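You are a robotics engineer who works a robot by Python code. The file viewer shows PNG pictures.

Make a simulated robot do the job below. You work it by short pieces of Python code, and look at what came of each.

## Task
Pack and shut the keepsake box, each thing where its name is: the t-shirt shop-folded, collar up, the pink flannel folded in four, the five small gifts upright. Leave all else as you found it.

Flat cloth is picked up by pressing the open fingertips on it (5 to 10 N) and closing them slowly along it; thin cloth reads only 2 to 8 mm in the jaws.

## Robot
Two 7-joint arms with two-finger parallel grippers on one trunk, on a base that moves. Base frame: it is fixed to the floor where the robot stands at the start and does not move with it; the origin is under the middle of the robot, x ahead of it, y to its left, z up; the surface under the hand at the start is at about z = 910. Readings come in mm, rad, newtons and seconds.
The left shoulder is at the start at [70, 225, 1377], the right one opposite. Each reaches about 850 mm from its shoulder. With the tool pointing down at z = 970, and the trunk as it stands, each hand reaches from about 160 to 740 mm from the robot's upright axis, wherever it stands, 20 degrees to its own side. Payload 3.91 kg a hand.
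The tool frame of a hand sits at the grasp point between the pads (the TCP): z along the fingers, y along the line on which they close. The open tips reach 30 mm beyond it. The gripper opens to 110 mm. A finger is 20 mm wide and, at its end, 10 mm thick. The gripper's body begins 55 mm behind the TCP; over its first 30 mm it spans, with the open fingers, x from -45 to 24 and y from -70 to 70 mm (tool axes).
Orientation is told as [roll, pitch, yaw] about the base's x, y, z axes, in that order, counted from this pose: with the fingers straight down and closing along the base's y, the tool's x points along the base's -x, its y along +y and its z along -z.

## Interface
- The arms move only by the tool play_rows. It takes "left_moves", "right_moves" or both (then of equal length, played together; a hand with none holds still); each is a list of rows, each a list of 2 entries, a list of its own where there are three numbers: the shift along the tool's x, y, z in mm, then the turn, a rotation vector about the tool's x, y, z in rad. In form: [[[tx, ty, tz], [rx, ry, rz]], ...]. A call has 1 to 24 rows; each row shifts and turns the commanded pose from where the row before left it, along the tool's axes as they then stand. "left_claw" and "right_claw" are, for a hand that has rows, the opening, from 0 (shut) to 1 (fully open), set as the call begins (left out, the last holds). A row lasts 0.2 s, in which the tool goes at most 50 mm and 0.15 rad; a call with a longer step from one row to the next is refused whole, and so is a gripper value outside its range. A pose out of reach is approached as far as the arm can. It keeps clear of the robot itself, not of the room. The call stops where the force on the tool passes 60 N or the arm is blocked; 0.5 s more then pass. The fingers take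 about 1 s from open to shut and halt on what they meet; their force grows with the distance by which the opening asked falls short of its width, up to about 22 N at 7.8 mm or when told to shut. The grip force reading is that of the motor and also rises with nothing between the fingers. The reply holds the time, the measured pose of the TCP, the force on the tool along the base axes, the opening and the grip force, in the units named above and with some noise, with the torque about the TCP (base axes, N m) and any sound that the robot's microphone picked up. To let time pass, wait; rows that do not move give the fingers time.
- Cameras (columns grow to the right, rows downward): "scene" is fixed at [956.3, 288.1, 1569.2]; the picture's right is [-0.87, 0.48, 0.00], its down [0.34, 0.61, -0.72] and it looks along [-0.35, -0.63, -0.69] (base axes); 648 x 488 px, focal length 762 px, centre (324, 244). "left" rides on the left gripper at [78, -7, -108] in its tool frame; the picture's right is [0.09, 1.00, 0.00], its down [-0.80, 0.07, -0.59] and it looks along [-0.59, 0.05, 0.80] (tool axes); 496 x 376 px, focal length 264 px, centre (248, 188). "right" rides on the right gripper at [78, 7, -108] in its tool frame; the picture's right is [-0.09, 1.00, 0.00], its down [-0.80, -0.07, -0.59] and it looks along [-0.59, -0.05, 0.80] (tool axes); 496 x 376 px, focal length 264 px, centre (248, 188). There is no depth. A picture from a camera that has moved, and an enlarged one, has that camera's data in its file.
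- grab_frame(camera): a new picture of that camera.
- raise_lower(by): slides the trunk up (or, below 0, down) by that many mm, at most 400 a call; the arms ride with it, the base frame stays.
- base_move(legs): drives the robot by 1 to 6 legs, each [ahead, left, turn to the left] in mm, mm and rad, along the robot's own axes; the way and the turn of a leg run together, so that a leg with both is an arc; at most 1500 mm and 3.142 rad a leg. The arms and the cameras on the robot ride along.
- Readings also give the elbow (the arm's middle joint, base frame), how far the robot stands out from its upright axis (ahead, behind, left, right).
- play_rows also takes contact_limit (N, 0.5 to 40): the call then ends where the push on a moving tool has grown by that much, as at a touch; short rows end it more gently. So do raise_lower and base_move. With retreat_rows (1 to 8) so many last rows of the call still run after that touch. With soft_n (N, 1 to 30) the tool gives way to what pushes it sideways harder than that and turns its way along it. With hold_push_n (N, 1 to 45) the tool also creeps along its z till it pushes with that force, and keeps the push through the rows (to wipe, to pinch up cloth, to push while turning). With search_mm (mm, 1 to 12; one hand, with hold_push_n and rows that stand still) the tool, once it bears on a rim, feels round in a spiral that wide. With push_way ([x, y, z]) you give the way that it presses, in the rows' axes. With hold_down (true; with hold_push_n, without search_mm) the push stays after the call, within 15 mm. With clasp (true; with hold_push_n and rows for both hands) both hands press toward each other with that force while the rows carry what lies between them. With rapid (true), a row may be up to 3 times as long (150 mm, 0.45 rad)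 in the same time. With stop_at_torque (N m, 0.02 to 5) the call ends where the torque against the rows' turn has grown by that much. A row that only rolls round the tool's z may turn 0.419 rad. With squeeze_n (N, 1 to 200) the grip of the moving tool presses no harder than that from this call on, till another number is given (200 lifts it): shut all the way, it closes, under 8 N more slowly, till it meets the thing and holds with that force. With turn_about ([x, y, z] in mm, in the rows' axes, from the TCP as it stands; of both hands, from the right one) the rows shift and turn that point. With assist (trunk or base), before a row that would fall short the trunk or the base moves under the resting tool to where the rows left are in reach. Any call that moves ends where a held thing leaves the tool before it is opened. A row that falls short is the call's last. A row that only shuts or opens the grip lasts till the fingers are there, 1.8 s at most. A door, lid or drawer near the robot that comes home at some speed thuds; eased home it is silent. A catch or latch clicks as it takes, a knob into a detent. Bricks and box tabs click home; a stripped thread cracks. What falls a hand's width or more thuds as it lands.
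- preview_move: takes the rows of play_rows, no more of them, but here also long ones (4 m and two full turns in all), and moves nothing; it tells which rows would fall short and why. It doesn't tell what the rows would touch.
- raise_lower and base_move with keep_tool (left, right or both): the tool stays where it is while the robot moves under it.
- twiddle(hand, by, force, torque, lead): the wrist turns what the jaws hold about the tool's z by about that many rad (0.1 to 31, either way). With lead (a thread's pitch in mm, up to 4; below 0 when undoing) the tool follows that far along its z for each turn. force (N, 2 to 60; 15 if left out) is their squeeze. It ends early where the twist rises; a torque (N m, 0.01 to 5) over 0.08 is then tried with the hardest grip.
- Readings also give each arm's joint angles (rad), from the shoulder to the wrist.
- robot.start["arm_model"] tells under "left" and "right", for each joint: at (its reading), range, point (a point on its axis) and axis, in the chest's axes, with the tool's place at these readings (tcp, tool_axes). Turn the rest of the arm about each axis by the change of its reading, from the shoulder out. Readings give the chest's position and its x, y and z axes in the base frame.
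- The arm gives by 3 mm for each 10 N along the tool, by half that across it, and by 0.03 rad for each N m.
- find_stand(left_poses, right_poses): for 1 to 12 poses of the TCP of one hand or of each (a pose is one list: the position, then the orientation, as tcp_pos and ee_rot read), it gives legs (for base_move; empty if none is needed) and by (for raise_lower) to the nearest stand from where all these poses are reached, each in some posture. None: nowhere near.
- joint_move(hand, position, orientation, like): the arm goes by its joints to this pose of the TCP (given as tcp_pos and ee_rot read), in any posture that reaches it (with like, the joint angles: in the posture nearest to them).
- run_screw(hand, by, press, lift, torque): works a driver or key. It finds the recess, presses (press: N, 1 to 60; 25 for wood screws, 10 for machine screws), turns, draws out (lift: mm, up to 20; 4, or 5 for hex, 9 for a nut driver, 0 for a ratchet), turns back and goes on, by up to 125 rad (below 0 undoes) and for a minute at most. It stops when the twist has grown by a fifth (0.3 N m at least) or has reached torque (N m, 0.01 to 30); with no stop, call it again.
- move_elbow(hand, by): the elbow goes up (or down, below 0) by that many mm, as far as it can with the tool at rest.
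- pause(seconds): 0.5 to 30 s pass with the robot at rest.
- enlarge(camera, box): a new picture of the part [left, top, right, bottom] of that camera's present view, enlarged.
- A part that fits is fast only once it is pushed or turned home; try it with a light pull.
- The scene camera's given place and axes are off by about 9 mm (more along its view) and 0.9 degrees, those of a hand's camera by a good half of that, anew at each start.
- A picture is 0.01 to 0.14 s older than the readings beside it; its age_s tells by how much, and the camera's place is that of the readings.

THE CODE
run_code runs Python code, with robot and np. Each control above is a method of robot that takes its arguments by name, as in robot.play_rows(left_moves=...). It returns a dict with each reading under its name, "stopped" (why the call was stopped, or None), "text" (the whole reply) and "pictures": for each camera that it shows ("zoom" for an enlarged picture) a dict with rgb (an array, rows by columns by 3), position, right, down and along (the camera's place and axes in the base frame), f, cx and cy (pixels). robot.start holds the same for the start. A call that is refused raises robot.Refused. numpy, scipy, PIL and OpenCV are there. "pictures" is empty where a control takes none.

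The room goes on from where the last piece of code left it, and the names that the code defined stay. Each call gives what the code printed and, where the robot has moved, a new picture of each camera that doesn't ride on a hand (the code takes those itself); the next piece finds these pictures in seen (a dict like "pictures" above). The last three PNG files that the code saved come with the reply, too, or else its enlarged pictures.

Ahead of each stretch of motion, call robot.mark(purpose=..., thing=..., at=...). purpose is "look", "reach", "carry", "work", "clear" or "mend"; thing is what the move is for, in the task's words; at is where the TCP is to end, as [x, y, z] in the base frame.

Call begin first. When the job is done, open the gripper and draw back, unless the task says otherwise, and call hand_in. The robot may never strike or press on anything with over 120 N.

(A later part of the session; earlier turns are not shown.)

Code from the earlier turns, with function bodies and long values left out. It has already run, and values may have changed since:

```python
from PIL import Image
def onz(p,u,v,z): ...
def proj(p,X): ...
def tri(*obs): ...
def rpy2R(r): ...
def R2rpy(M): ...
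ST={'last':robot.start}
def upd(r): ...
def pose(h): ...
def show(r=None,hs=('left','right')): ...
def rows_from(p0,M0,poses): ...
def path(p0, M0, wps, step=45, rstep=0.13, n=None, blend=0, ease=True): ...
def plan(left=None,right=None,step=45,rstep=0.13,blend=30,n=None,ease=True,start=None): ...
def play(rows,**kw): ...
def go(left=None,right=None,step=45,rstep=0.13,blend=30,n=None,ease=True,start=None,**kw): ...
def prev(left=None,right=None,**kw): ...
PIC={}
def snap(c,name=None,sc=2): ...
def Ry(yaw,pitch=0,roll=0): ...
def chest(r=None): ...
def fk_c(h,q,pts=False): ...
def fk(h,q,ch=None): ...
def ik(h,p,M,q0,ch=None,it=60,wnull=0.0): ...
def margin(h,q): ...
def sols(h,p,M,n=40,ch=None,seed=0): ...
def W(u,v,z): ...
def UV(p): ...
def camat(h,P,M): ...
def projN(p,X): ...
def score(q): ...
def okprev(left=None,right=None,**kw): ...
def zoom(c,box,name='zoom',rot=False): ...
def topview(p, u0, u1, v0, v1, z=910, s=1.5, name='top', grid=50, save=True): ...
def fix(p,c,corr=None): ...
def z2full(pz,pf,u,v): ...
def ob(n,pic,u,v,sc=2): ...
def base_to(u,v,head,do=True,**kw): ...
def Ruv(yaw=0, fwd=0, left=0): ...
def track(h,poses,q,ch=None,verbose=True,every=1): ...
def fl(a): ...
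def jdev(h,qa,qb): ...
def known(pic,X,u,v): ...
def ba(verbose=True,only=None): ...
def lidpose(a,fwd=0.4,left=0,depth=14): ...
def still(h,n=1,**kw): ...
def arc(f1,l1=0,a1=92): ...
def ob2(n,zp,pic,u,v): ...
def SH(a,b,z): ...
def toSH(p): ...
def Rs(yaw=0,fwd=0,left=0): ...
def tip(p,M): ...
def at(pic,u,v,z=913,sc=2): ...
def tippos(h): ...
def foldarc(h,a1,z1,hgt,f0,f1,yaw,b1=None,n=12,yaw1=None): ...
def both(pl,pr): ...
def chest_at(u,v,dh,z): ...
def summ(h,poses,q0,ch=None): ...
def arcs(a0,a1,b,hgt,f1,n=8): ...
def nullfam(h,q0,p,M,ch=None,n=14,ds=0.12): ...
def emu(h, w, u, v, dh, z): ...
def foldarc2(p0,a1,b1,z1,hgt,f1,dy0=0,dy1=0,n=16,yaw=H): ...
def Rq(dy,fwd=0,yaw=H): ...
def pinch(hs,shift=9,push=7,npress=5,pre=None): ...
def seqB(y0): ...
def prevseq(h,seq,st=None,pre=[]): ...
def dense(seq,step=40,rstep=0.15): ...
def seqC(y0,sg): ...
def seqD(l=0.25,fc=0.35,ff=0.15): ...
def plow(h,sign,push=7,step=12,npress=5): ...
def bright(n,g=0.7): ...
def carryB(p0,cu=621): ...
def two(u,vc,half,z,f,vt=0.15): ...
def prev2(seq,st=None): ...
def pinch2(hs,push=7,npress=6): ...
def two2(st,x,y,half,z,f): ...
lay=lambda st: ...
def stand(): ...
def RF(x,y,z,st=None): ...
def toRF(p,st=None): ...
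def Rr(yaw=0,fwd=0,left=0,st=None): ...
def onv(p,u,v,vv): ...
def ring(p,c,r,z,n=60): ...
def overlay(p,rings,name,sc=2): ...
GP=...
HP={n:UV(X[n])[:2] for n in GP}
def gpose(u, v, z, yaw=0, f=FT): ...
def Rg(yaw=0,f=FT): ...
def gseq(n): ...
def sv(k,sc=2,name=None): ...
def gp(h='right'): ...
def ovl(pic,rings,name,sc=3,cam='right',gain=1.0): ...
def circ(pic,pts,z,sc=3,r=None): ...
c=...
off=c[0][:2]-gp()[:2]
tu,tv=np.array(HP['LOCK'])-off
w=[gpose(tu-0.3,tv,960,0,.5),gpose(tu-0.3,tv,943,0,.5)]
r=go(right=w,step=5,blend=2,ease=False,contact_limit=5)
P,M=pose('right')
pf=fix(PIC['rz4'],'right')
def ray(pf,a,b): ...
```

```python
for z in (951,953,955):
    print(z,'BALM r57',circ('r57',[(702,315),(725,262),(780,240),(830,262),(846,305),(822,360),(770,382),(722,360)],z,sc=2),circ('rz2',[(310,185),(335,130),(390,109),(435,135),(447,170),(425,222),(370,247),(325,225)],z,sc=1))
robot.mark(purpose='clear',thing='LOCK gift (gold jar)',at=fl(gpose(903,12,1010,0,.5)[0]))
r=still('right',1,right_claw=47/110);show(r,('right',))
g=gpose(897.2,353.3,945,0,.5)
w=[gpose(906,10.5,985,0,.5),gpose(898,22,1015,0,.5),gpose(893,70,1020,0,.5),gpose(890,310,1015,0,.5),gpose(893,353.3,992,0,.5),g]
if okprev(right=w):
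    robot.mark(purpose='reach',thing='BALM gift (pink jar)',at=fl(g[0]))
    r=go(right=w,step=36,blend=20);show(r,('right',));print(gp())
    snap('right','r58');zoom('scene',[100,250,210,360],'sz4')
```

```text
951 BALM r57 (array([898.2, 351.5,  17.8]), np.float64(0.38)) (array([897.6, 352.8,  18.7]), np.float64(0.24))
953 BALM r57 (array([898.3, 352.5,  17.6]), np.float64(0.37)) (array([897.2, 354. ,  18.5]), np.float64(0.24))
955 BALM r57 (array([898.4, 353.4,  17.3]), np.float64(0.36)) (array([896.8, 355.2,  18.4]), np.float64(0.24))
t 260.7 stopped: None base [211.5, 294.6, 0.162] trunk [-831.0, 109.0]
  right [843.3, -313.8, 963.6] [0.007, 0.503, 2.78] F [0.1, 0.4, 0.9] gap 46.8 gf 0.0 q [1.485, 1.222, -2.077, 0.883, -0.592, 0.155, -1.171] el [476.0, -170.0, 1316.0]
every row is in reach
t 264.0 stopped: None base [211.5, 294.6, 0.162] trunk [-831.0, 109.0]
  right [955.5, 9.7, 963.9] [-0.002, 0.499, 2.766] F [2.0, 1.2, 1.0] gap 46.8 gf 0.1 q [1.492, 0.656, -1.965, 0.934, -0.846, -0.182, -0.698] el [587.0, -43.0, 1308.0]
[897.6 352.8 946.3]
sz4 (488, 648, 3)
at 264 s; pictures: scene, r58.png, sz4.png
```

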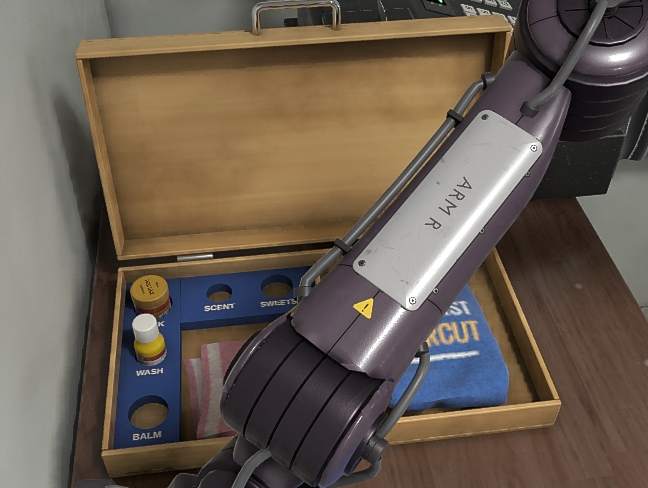

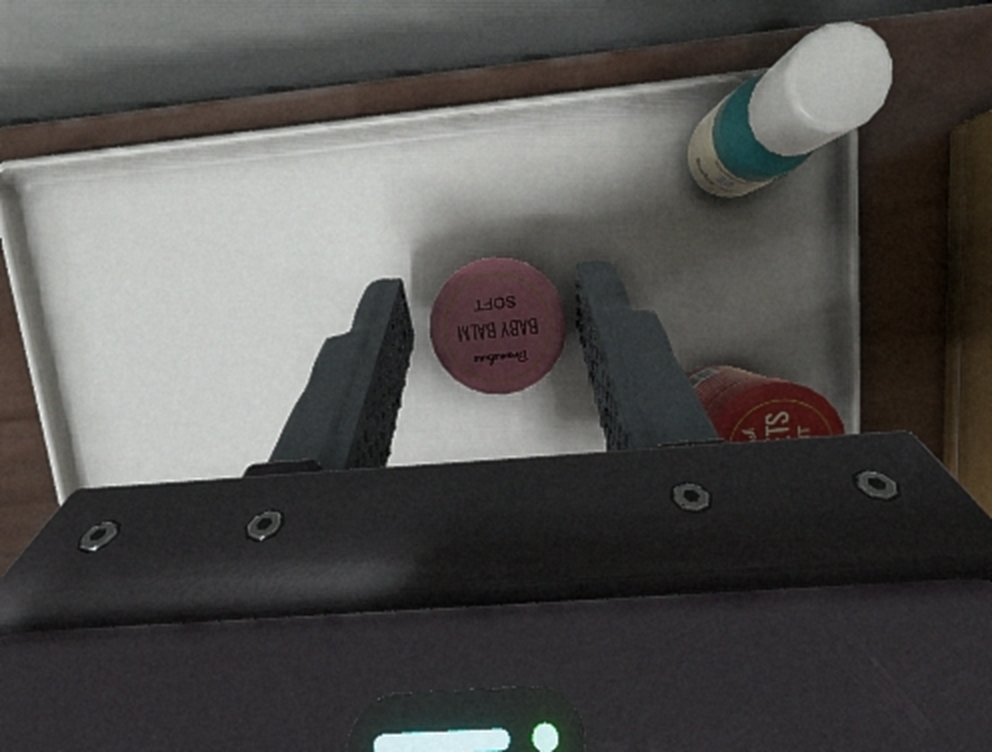

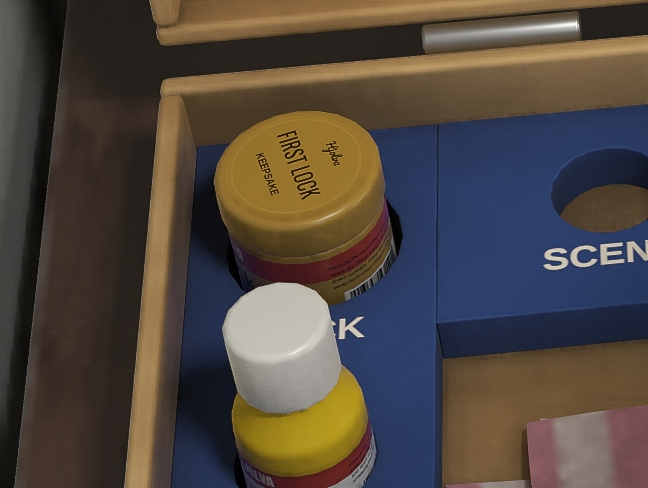

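```python
r=still('right',1,right_claw=0);show(r,('right',));print(gp())
def zb(cam,box,name,g=1.6):
    p=zoom(cam,box,name)
    Image.fromarray(np.clip(p['rgb']*g,0,255).astype(np.uint8)).resize((p['rgb'].shape[1]*2,p['rgb'].shape[0]*2),Image.LANCZOS).save(name+'.png')
zb('right',[190,110,300,210],'rz5')
zb('right',[335,5,455,105],'rz6',1.2)
```

```text
t 265.6 stopped: None base [211.5, 294.6, 0.162] trunk [-831.0, 109.0]
  right [956.3, 9.7, 964.0] [-0.002, 0.494, 2.766] F [3.3, -0.4, 0.2] gap 34.8 gf 22.3 q [1.491, 0.651, -1.963, 0.923, -0.85, -0.173, -0.703] el [588.0, -41.0, 1307.0]
[898.3 353.  946.4]
rz5 (376, 496, 3)
rz6 (376, 496, 3)
at 266 s; pictures: scene, rz5.png, rz6.png
```

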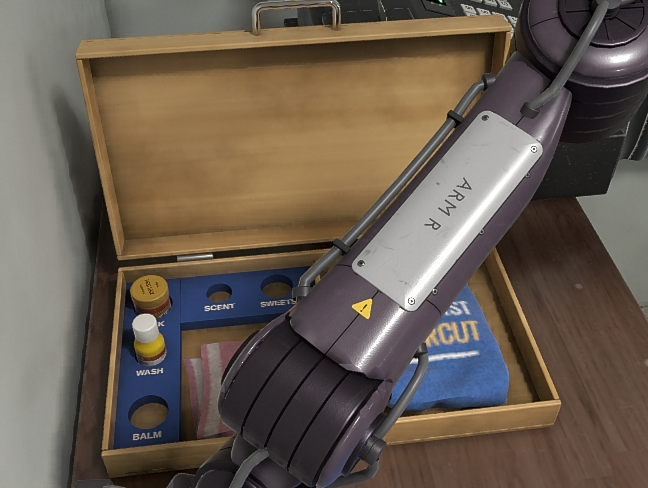

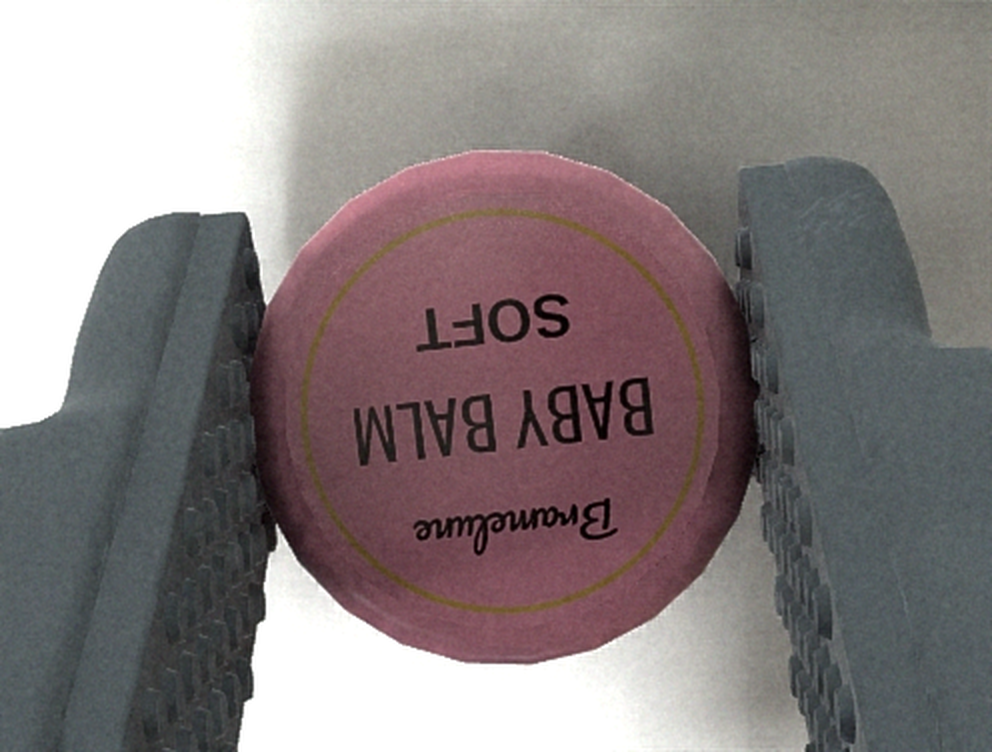

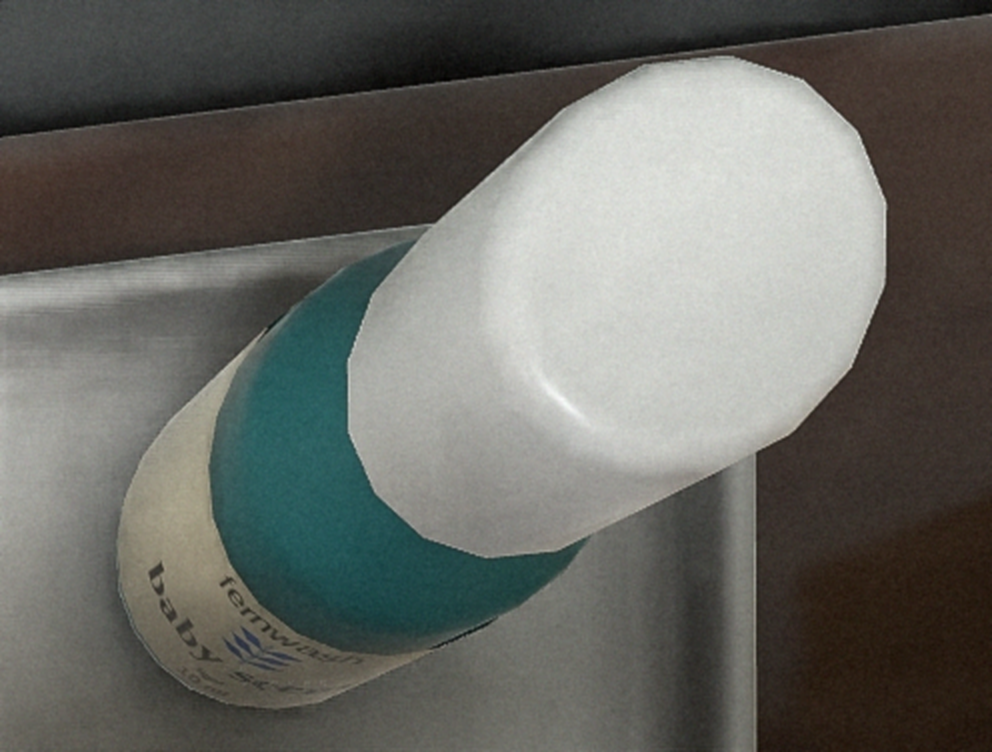

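```python
c=circ('rz5',[(250,385),(297,255),(395,175),(510,150),(615,175),(712,255),(757,410),(710,565),(612,643),(505,663),(400,641),(300,565)],953,sc=2);print(c)
off=c[0][:2]-gp()[:2];print('off',off)
print('SCENT top',circ('rz6',[(650,63),(735,57),(805,80),(860,135),(886,205),(884,275),(853,365),(795,433),(620,470),(515,400),(483,280),(560,115)],970.5,sc=2))
print('SCENT foot',circ('rz6',[(118,540),(120,600),(150,660),(200,697),(260,710),(320,703)],915,sc=2,r=12))
tu,tv=np.array(HP['BALM'])-off-[0.5,0]
w=[gpose(898.3,353,975,0,.5),gpose(898,325,1006,0,.5),gpose(902,185,1004,0,.5),gpose(tu,tv+1,985,0,.5),gpose(tu,tv,966,0,.5)]
if okprev(right=w):
    robot.mark(purpose='carry',thing='BALM gift (pink jar)',at=fl(gpose(tu,tv,948,0,.5)[0]))
    r=go(right=w,step=30,blend=16);show(r,('right',));print(gp(),tu,tv)
    snap('right','r59');zoom('scene',[100,350,210,460],'sz4')
```

```text
(array([897.9, 354.1,  17.8]), np.float64(0.25))
off [-0.4  1.1]
SCENT top (array([944. , 276.5,  10.9]), np.float64(0.15))
SCENT foot (array([942.5, 277.8]), np.float64(0.48))
every row is in reach
t 268.1 stopped: None base [211.5, 294.6, 0.162] trunk [-831.0, 109.0]
  right [892.0, -183.7, 982.8] [-0.002, 0.506, 2.777] F [1.6, 0.8, 0.3] gap 34.8 gf 21.6 q [1.56, 1.115, -2.014, 1.1, -0.728, -0.08, -0.993] el [504.0, -150.0, 1327.0]
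[908.1 149.6 965.3] 908.5679474141835 150.5475486728749
sz4 (488, 648, 3)
at 268 s; pictures: scene, r59.png, sz4.png
```

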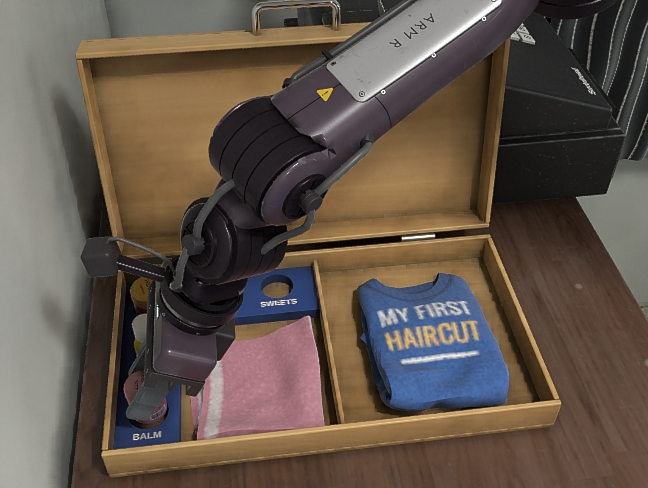

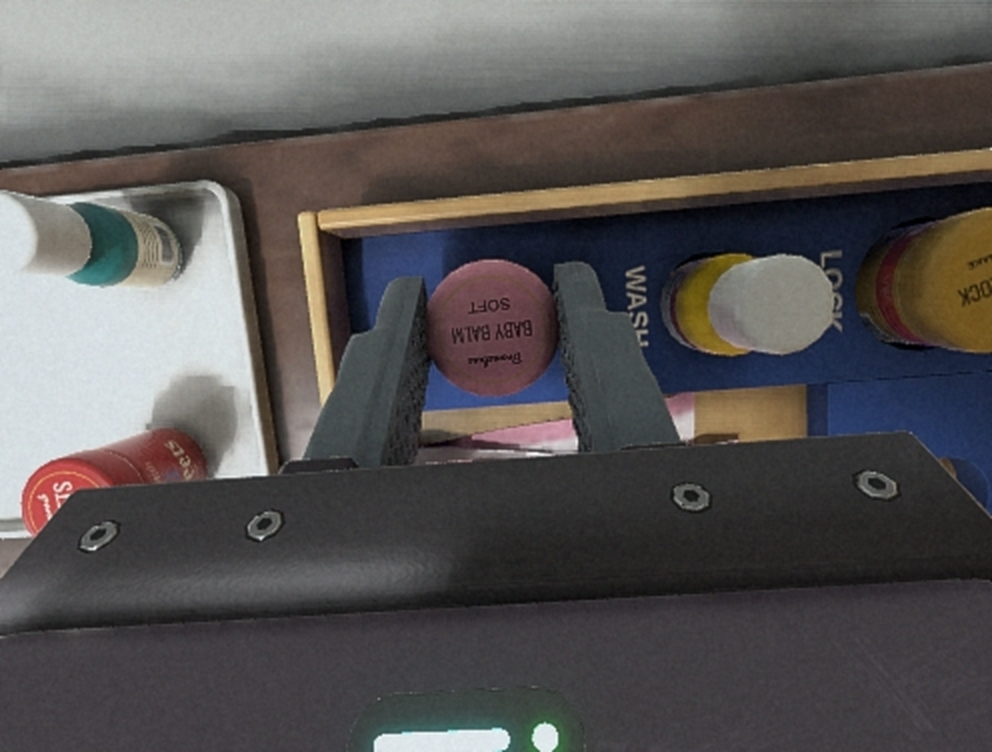

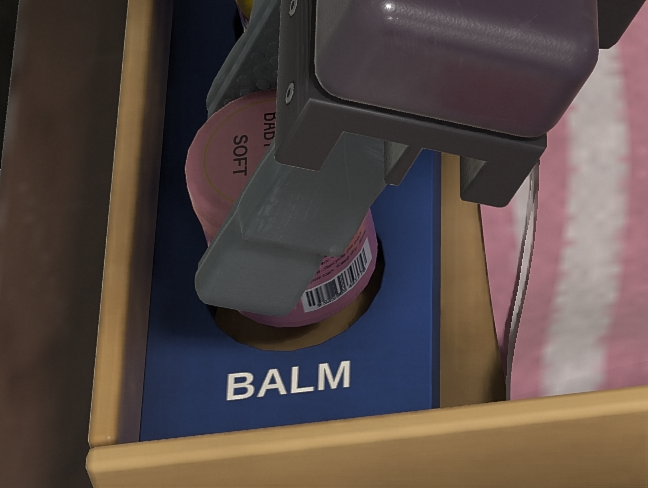

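```python
tu=909.1;tv=150.6
w=[gpose(tu,tv,962,0,.5),gpose(tu,tv,944.5,0,.5)]
r=go(right=w,step=5,blend=1,ease=False,contact_limit=5);show(r,('right',));print(gp())
zoom('scene',[100,350,210,460],'sz4');snap('right','r60')
```

```text
STOP stopped in row 5 (right hand): the force on the tool changed by as much as was asked; the commanded pose now lies on the row's line, as far along as the tool got
t 269.9 stopped: stopped in row 5 (right hand): the force on the tool changed by as much as was asked; the commanded pose now lies on the row's line, as far along as the tool got base [211.5, 294.6, 0.162] trunk [-832.0, 108.0]
  right [894.7, -183.1, 966.0] [-0.003, 0.497, 2.775] F [1.6, -0.4, 1.4] gap 34.8 gf 21.6 q [1.511, 1.077, -2.012, 1.045, -0.696, -0.056, -0.986] el [512.0, -143.0, 1319.0]
[910.2 151.1 948.4]
sz4 (488, 648, 3)
at 270 s; pictures: scene, sz4.png, r60.png
```

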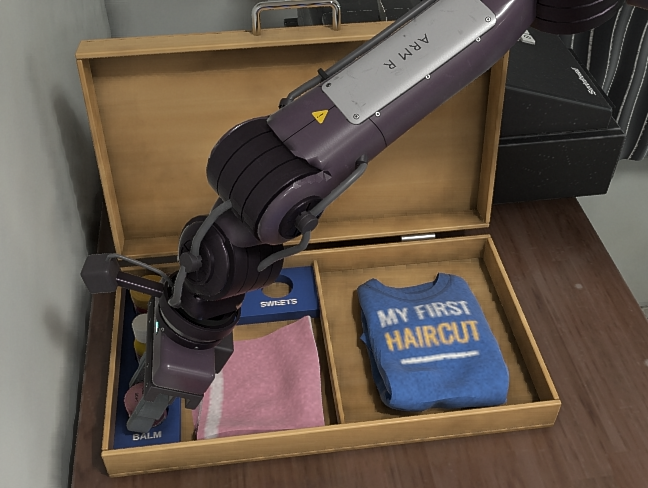

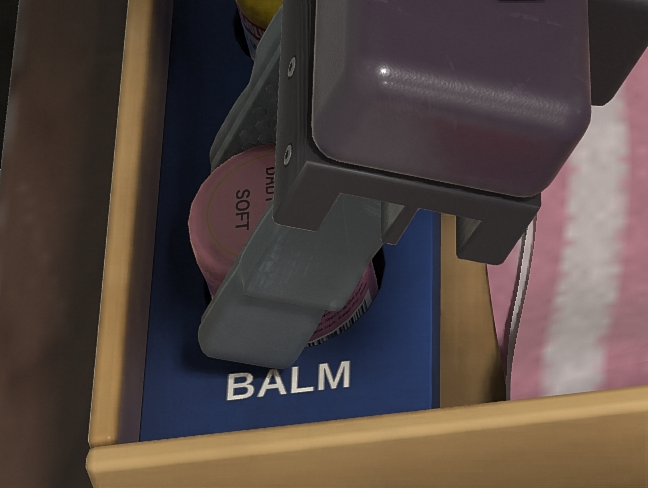

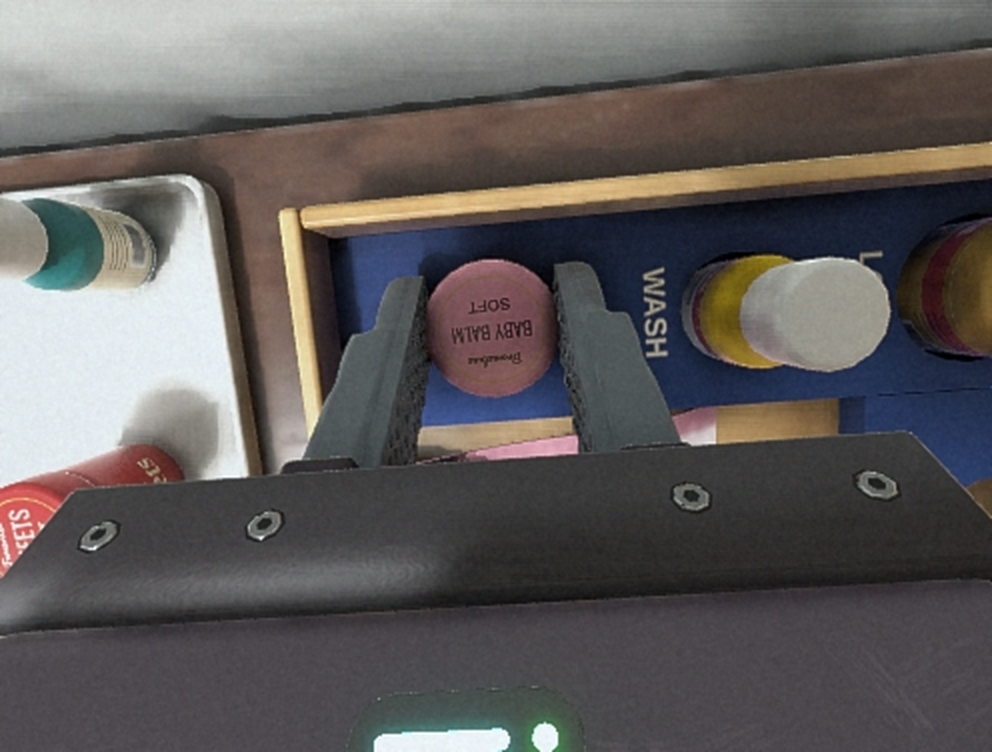

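```python
print('SW',UV(at('r56',52,470,955.5)),UV(at('r58',786,440,955.5)))
HP['SWEETS']=(770.5,-0.5);HP['SCENT']=(836,1.7)
GP['SWEETS']=(865,284,955.5)
print(prevseq('right',gseq('SWEETS')))
robot.mark(purpose='clear',thing='BALM gift (pink jar)',at=fl(gpose(900,155,995,0,.48)[0]))
r=still('right',1,right_claw=48/110);show(r,('right',))
w=[gpose(906,151,980,0,.5),gpose(890,175,1000,0,.47),gpose(865,265,998,0,.39),gpose(860,284,982,0,.38)]
if okprev(right=w):
    robot.mark(purpose='reach',thing='SWEETS gift (red jar)',at=fl(gpose(865,284,947,0,.38)[0]))
    r=go(right=w,step=30,blend=16);show(r,('right',));print(gp())
    snap('right','r61');zb('right',[190,90,300,190],'rz5',1.3)
```

```text
SW [860.4 288.3 955.5] [862.6 280.6 955.5]
every row is in reach
t 270.6 stopped: None base [211.5, 294.6, 0.162] trunk [-832.0, 108.0]
  right [894.3, -183.1, 965.1] [-0.003, 0.496, 2.775] F [1.9, 0.5, -0.2] gap 47.8 gf 0.0 q [1.51, 1.077, -2.012, 1.045, -0.696, -0.056, -0.986] el [512.0, -143.0, 1319.0]
every row is in reach
t 272.7 stopped: None base [211.5, 294.6, 0.162] trunk [-832.0, 108.0]
  right [898.0, -41.5, 999.9] [0.003, 0.388, 2.772] F [1.8, 1.8, 0.7] gap 47.8 gf 0.2 q [1.599, 0.908, -1.937, 1.192, -0.993, -0.152, -0.737] el [548.0, -106.0, 1335.0]
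[860.4 284.3 981.4]
rz5 (376, 496, 3)
at 273 s; pictures: scene, r61.png, rz5.png
```

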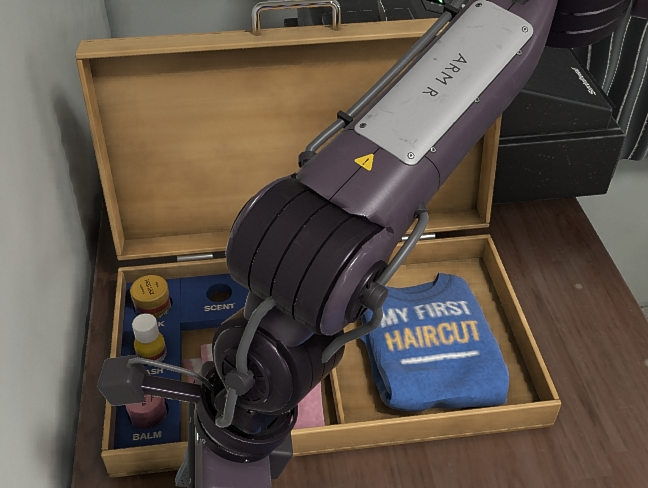

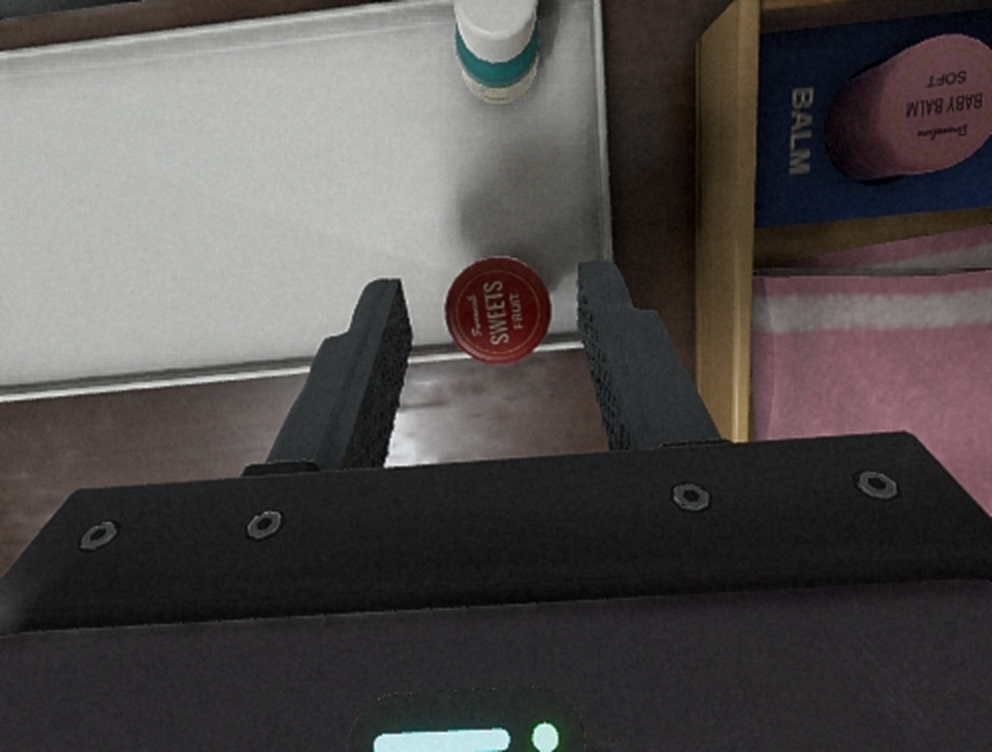

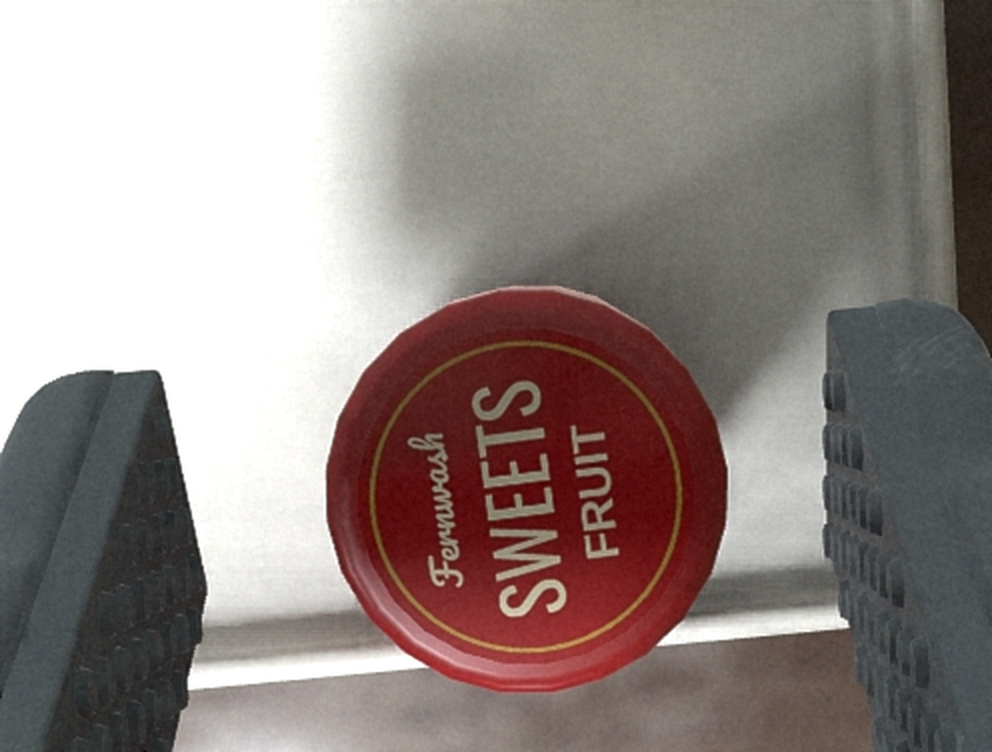

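```python
c=circ('rz5',[(327,480),(365,370),(440,305),(530,286),(610,305),(690,370),(729,485),(692,605),(615,670),(525,691),(445,672),(365,605)],955.5,sc=2);print(c)
u,v=c[0][:2];GP['SWEETS']=(u,v,955.5)
w=[gpose(u,v-0.8,965,0,.38),gpose(u,v-0.8,947,0,.38)]
if okprev(right=w):
    r=go(right=w,step=20,blend=8);show(r,('right',));print(gp())
    if not r['stopped']:
        r=still('right',1,right_claw=0);show(r,('right',));print(gp())
        zb('right',[190,110,300,210],'rz5')
```

```text
(array([861.2, 284.3,  17.1]), np.float64(0.12))
every row is in reach
t 273.7 stopped: None base [211.5, 294.6, 0.162] trunk [-832.0, 108.0]
  right [898.0, -42.6, 966.0] [0.002, 0.377, 2.77] F [3.0, -0.7, 0.9] gap 47.8 gf 0.0 q [1.524, 0.876, -1.943, 1.133, -0.927, -0.14, -0.749] el [554.0, -99.0, 1320.0]
[860.6 283.2 947.4]
t 274.7 stopped: None base [211.5, 294.6, 0.162] trunk [-832.0, 108.0]
  right [898.0, -42.3, 966.2] [0.0, 0.373, 2.77] F [1.8, 0.2, -0.2] gap 32.8 gf 22.7 q [1.524, 0.874, -1.941, 1.129, -0.93, -0.134, -0.749] el [554.0, -99.0, 1320.0]
[860.4 283.6 947.6]
rz5 (376, 496, 3)
at 275 s; pictures: scene, rz5.png
```

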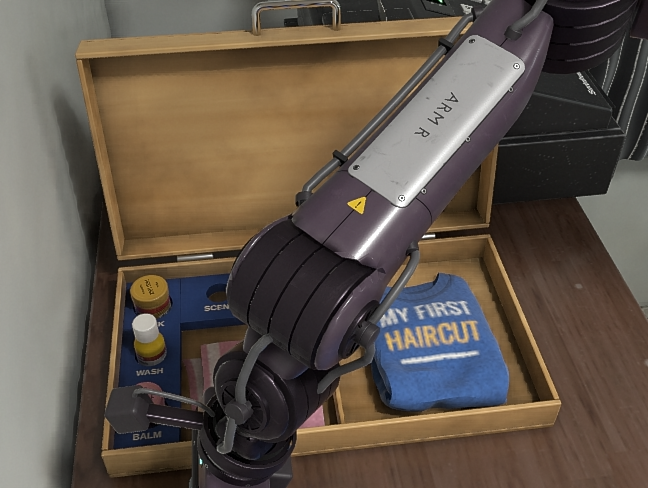

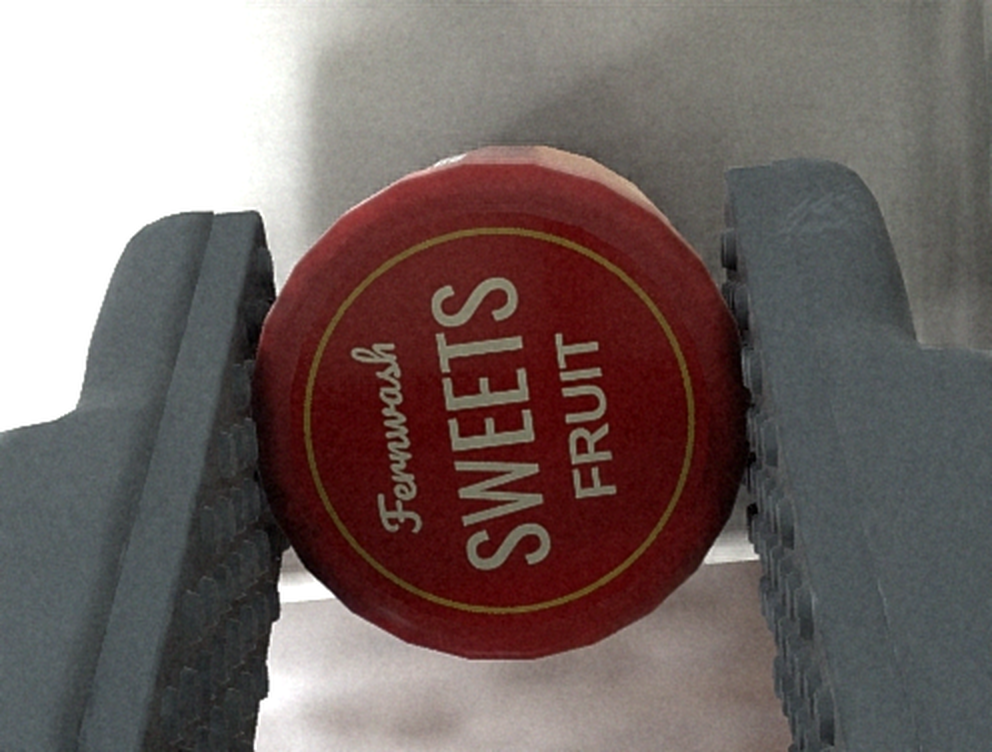

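```python
c=circ('rz5',[(254,390),(300,265),(395,185),(495,164),(605,185),(700,265),(749,410),(700,565),(605,640),(500,659),(395,636),(300,560)],955.5,sc=2);print(c)
off=c[0][:2]-gp()[:2];print('off',off)
w=[gpose(860.4,283.6,975,0,.38),gpose(850,255,1003,-0.1,.38),gpose(795,110,1000,-1.0,.38),gpose(775,45,985,-1.3,.38)]
try:
    track('right',[w[1],w[2],w[3],gpose(770.5,-0.5,950,-1.3,.38)],np.array(ST['last']['right_joint angles']))
except Exception as e: print(e)
print(prevseq('right',w+[gpose(770.5,-0.5,970,-1.3,.38),gpose(770.5,-0.5,948,-1.3,.38)]))
if okprev(right=w):
    robot.mark(purpose='carry',thing='SWEETS gift (red jar)',at=fl(gpose(770.5,-0.5,949,-1.3,.38)[0]))
    r=go(right=w,step=30,blend=20);show(r,('right',));print(gp())
    snap('right','r62');zb('right',[150,40,370,200],'rz6',1.5)
```

```text
(array([860.4, 284.7,  17.2]), np.float64(0.18))
off [0.  1.1]
[ 842.6  255.7 1021.6] [1.63, 0.98, -1.91, 1.24, -1.07, -0.17, -0.67] m 0.4 e 0.1 el [ 541.9   78.7 1342. ]
[ 791.   116.2 1018.6] [1.6, 1.16, -1.86, 1.28, -1.37, -0.29, 0.1] m 0.1 e 0.0 el [ 517.8   31.5 1336.2]
[ 773.    52.1 1003.6] [1.56, 1.22, -1.86, 1.21, -1.39, -0.27, 0.27] m 0.08 e 0.2 el [ 506.6   15.1 1330.7]
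[768.5   6.6 968.6] [1.49, 1.27, -1.9, 1.16, -1.25, -0.24, 0.18] m 0.21 e 0.1 el [ 496.6    2.6 1322.1]
every row is in reach
every row is in reach
t 277.8 stopped: None base [211.5, 294.6, 0.162] trunk [-832.0, 108.0]
  right [741.2, -230.2, 1003.1] [0.0, 0.379, 1.475] F [1.2, -0.1, -0.4] gap 32.8 gf 22.0 q [1.564, 1.237, -1.85, 1.234, -1.398, -0.276, 0.278] el [475.0, -171.0, 1331.0]
[776.4  44.7 984.5]
rz6 (376, 496, 3)
at 278 s; pictures: scene, r62.png, rz6.png
```

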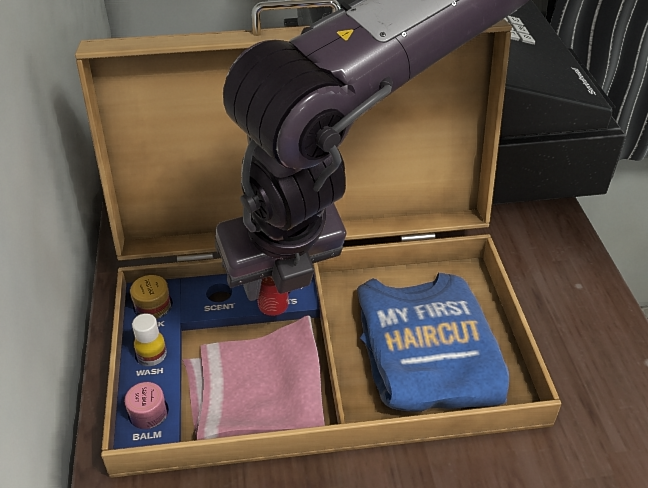

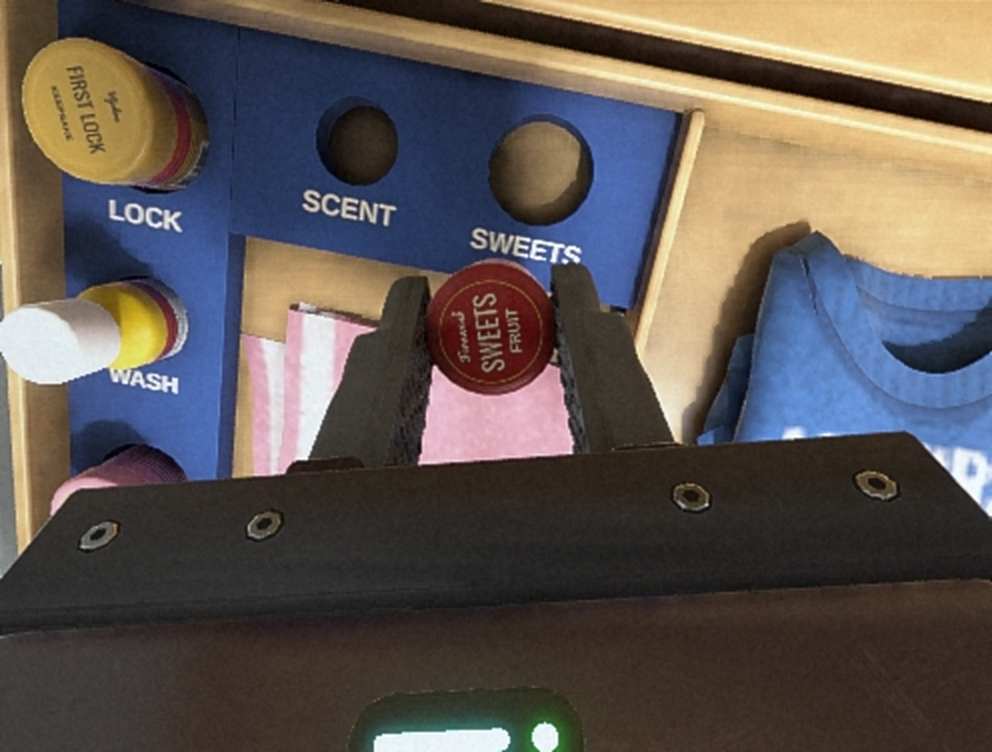

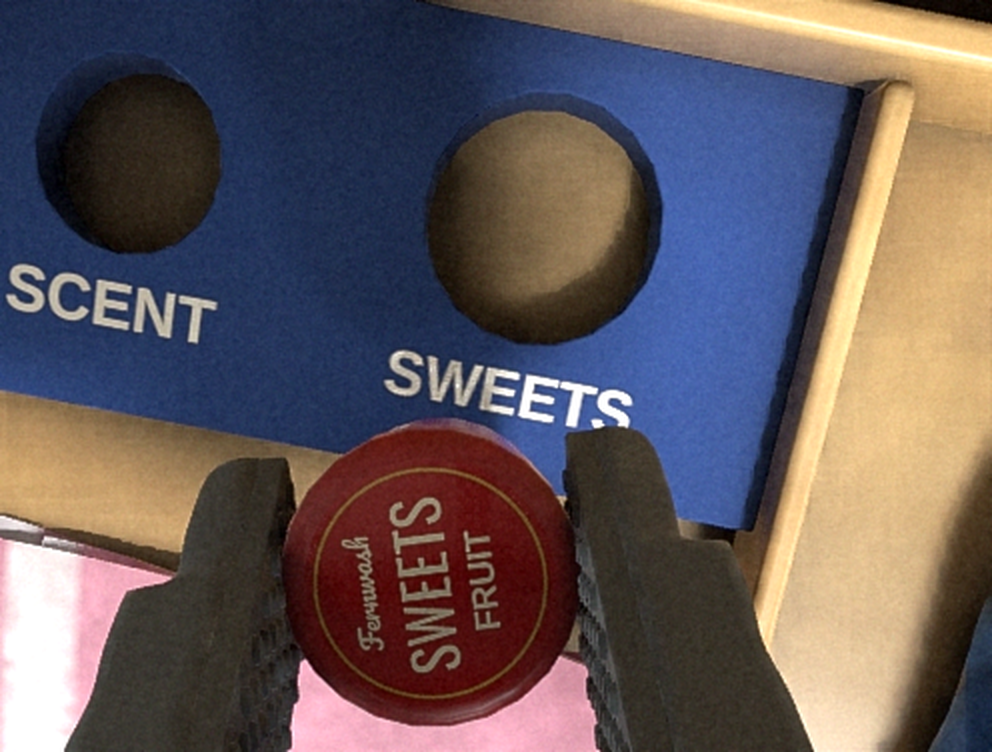

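```python
for z in (927,928,929.5):
    h1=circ('rz6',[(427,225),(437,172),(480,113),(545,92),(610,112),(655,170),(662,220),(645,280),(600,328),(535,345),(470,322),(438,275)],z,sc=2)
    h2=circ('rz6',[(36,145),(50,100),(85,65),(125,54),(180,72),(212,110),(221,160),(205,215),(175,245),(135,253),(85,237),(48,195)],z,sc=2)
    print(z,h1,h2)
zt=gp()[2]+7.9
c=circ('rz6',[(284,565),(312,488),(368,441),(428,429),(492,442),(550,488),(579,575),(550,665),(492,712),(430,724),(368,708),(312,660)],zt,sc=2);print(c,gp())
h1=circ('rz6',[(427,225),(437,172),(480,113),(545,92),(610,112),(655,170),(662,220),(645,280),(600,328),(535,345),(470,322),(438,275)],928.5,sc=2)
off=c[0][:2]-gp()[:2];tu,tv=h1[0][:2]-off;print(off,tu,tv)
w=[gpose(tu,tv,979,-1.3,.38),gpose(tu,tv,967,-1.3,.38)]
if okprev(right=w):
    r=go(right=w,step=20,blend=8);show(r,('right',));print(gp())
    zoom('scene',[220,240,330,350],'sz4');zb('right',[150,40,370,200],'rz7',1.5)
```

```text
927 (array([771.2,  -1.4,  18.6]), np.float64(0.39)) (array([836.9,   0.9,  14.5]), np.float64(0.28))
928 (array([771.2,  -1.3,  18.5]), np.float64(0.38)) (array([836.6,   1. ,  14.5]), np.float64(0.28))
929.5 (array([771.2,  -1.1,  18.4]), np.float64(0.38)) (array([836.1,   1.1,  14.3]), np.float64(0.28))
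(array([777.7,  46.2,  17. ]), np.float64(0.16)) [776.4  44.7 984.5]
[1.3 1.5] 769.8796467179147 -2.6684486133414156
every row is in reach
t 278.9 stopped: None base [211.5, 294.6, 0.162] trunk [-832.0, 108.0]
  right [717.9, -272.3, 986.1] [0.0, 0.379, 1.477] F [1.9, 0.3, 1.3] gap 32.8 gf 22.3 q [1.522, 1.321, -1.859, 1.216, -1.311, -0.272, 0.175] el [452.0, -184.0, 1327.0]
[769.8  -2.9 967.5]
sz4 (488, 648, 3)
rz7 (376, 496, 3)
at 279 s; pictures: scene, sz4.png, rz7.png
```

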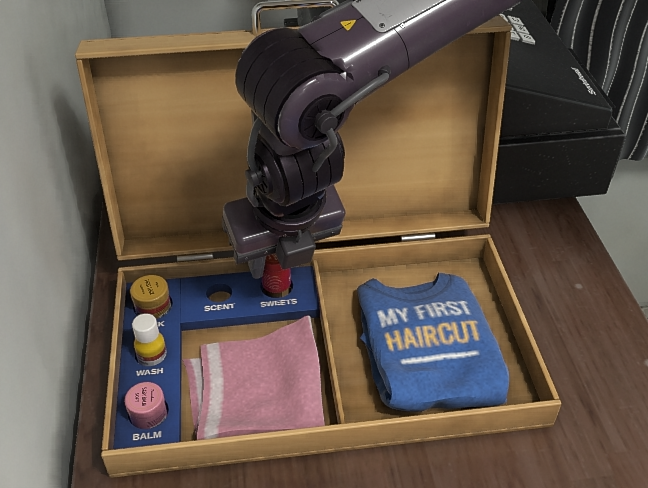

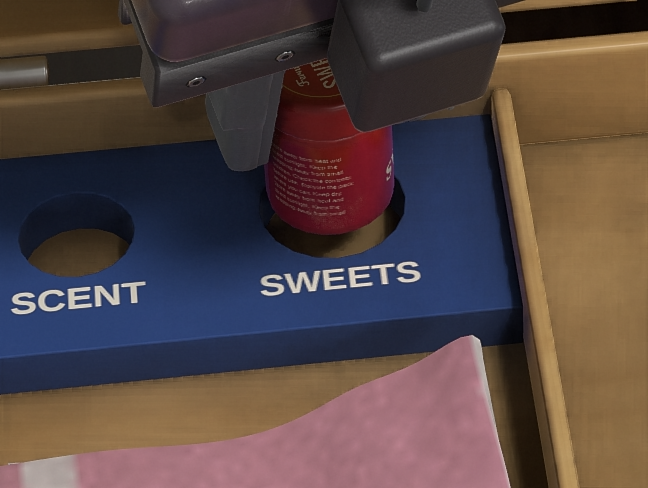

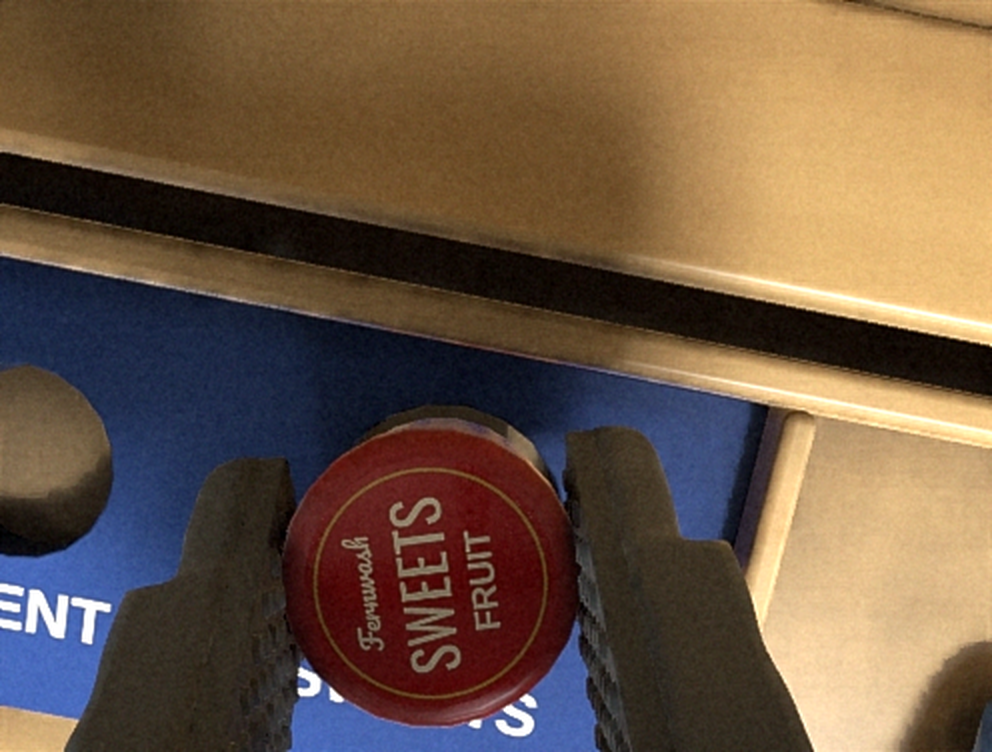

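```python
HP['SWEETS']=(771.2,-1.2);HP['SCENT']=(836.5,1.0)
w=[gpose(tu,tv,962,-1.3,.38),gpose(tu,tv,945.8,-1.3,.38)]
r=go(right=w,step=5,blend=1,ease=False,contact_limit=5);show(r,('right',));print(gp())
zoom('scene',[220,240,330,350],'sz4');zb('right',[150,40,370,200],'rz7',1.5)
GP['SCENT']=(943.2,277,972)
print(prevseq('right',[gpose(775,5,995,-1.3,.38),gpose(840,150,1020,-.6,.5)]+gseq('SCENT')))
```

```text
STOP stopped in row 5 (right hand): the force on the tool changed by as much as was asked; the commanded pose now lies on the row's line, as far along as the tool got
t 280.6 stopped: stopped in row 5 (right hand): the force on the tool changed by as much as was asked; the commanded pose now lies on the row's line, as far along as the tool got base [211.5, 294.6, 0.162] trunk [-832.0, 108.0]
  right [717.5, -271.8, 967.7] [0.0, 0.379, 1.477] F [1.2, 2.3, 2.8] gap 32.8 gf 21.8 q [1.473, 1.299, -1.866, 1.192, -1.262, -0.258, 0.18] el [458.0, -181.0, 1322.0]
[769.2  -2.6 949.1]
sz4 (488, 648, 3)
rz7 (376, 496, 3)
every row is in reach
at 281 s; pictures: scene, sz4.png, rz7.png
```

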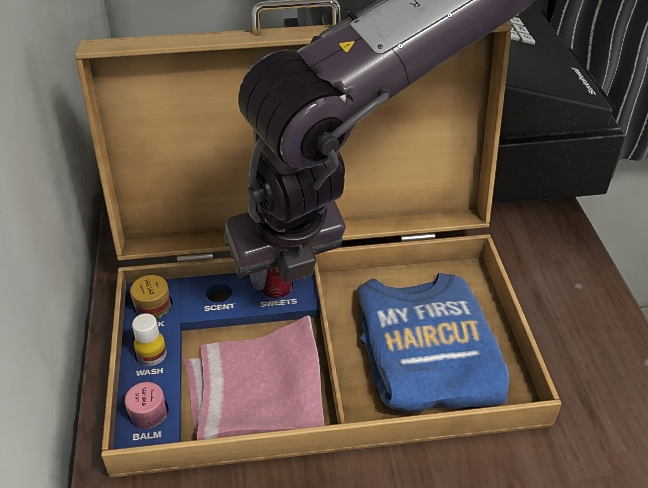

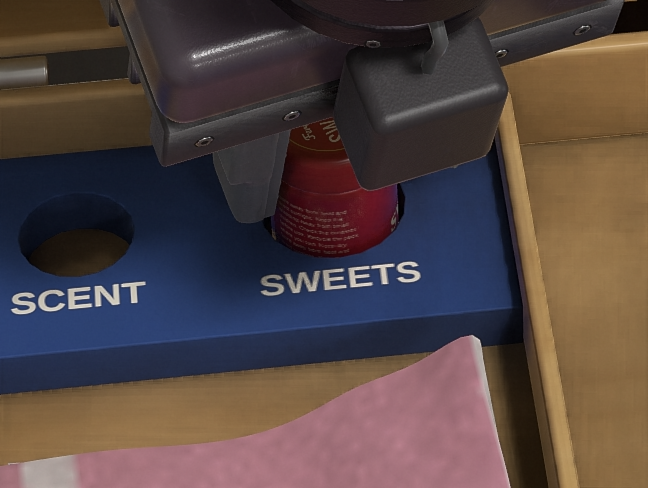

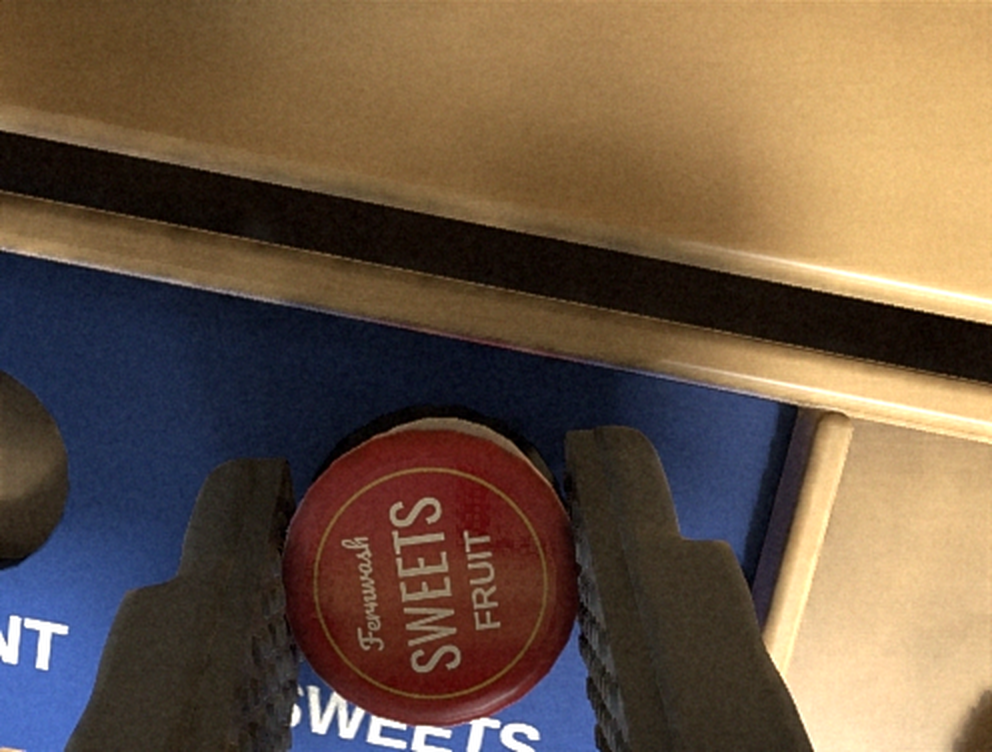

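```python
print('counter back edge',UV(at('r60',500,107,911.5)),UV(at('r60',100,149,911.5)),UV(at('r58',500,66,911.5)),'tray',UV(at('r58',600,95,922)))
robot.mark(purpose='clear',thing='SWEETS gift (red jar)',at=fl(gpose(771,5,990,-1.3,.38)[0]))
r=still('right',1,right_claw=42/110);show(r,('right',))
w=[gpose(770,1,980,-1.3,.38),gpose(785,45,1005,-1.15,.39),gpose(860,190,1015,-.35,.53),gpose(918,272,1008,0,.62),gpose(928,276.3,998,0,.62)]
if okprev(right=w):
    robot.mark(purpose='reach',thing='SCENT gift (teal bottle)',at=fl(gpose(943,276.3,963,0,.62)[0]))
    r=go(right=w,step=32,blend=18);show(r,('right',));print(gp())
    snap('right','r63');zb('right',[190,70,300,170],'rz5',1.2);snap('scene','s63')
```

```text
counter back edge [978.9 146.  911.5] [978.  281.3 911.5] [977.8 346.  911.5] tray [962.4 317.1 922. ]
t 281.2 stopped: None base [211.5, 294.6, 0.162] trunk [-832.0, 108.0]
  right [718.2, -272.5, 967.1] [0.002, 0.377, 1.477] F [1.3, 1.8, 1.4] gap 42.8 gf 0.0 q [1.473, 1.297, -1.866, 1.187, -1.26, -0.255, 0.176] el [458.0, -180.0, 1322.0]
every row is in reach
t 284.5 stopped: None base [211.5, 294.6, 0.162] trunk [-832.0, 108.0]
  right [955.2, -71.8, 1013.6] [0.003, 0.625, 2.77] F [1.3, -0.6, 1.1] gap 42.8 gf 0.0 q [1.527, 0.902, -1.88, 1.093, -0.787, -0.297, -0.862] el [549.0, -105.0, 1323.0]
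[928.8 276.5 997.4]
rz5 (376, 496, 3)
at 284 s; pictures: scene, r63.png, rz5.png, s63.png
```

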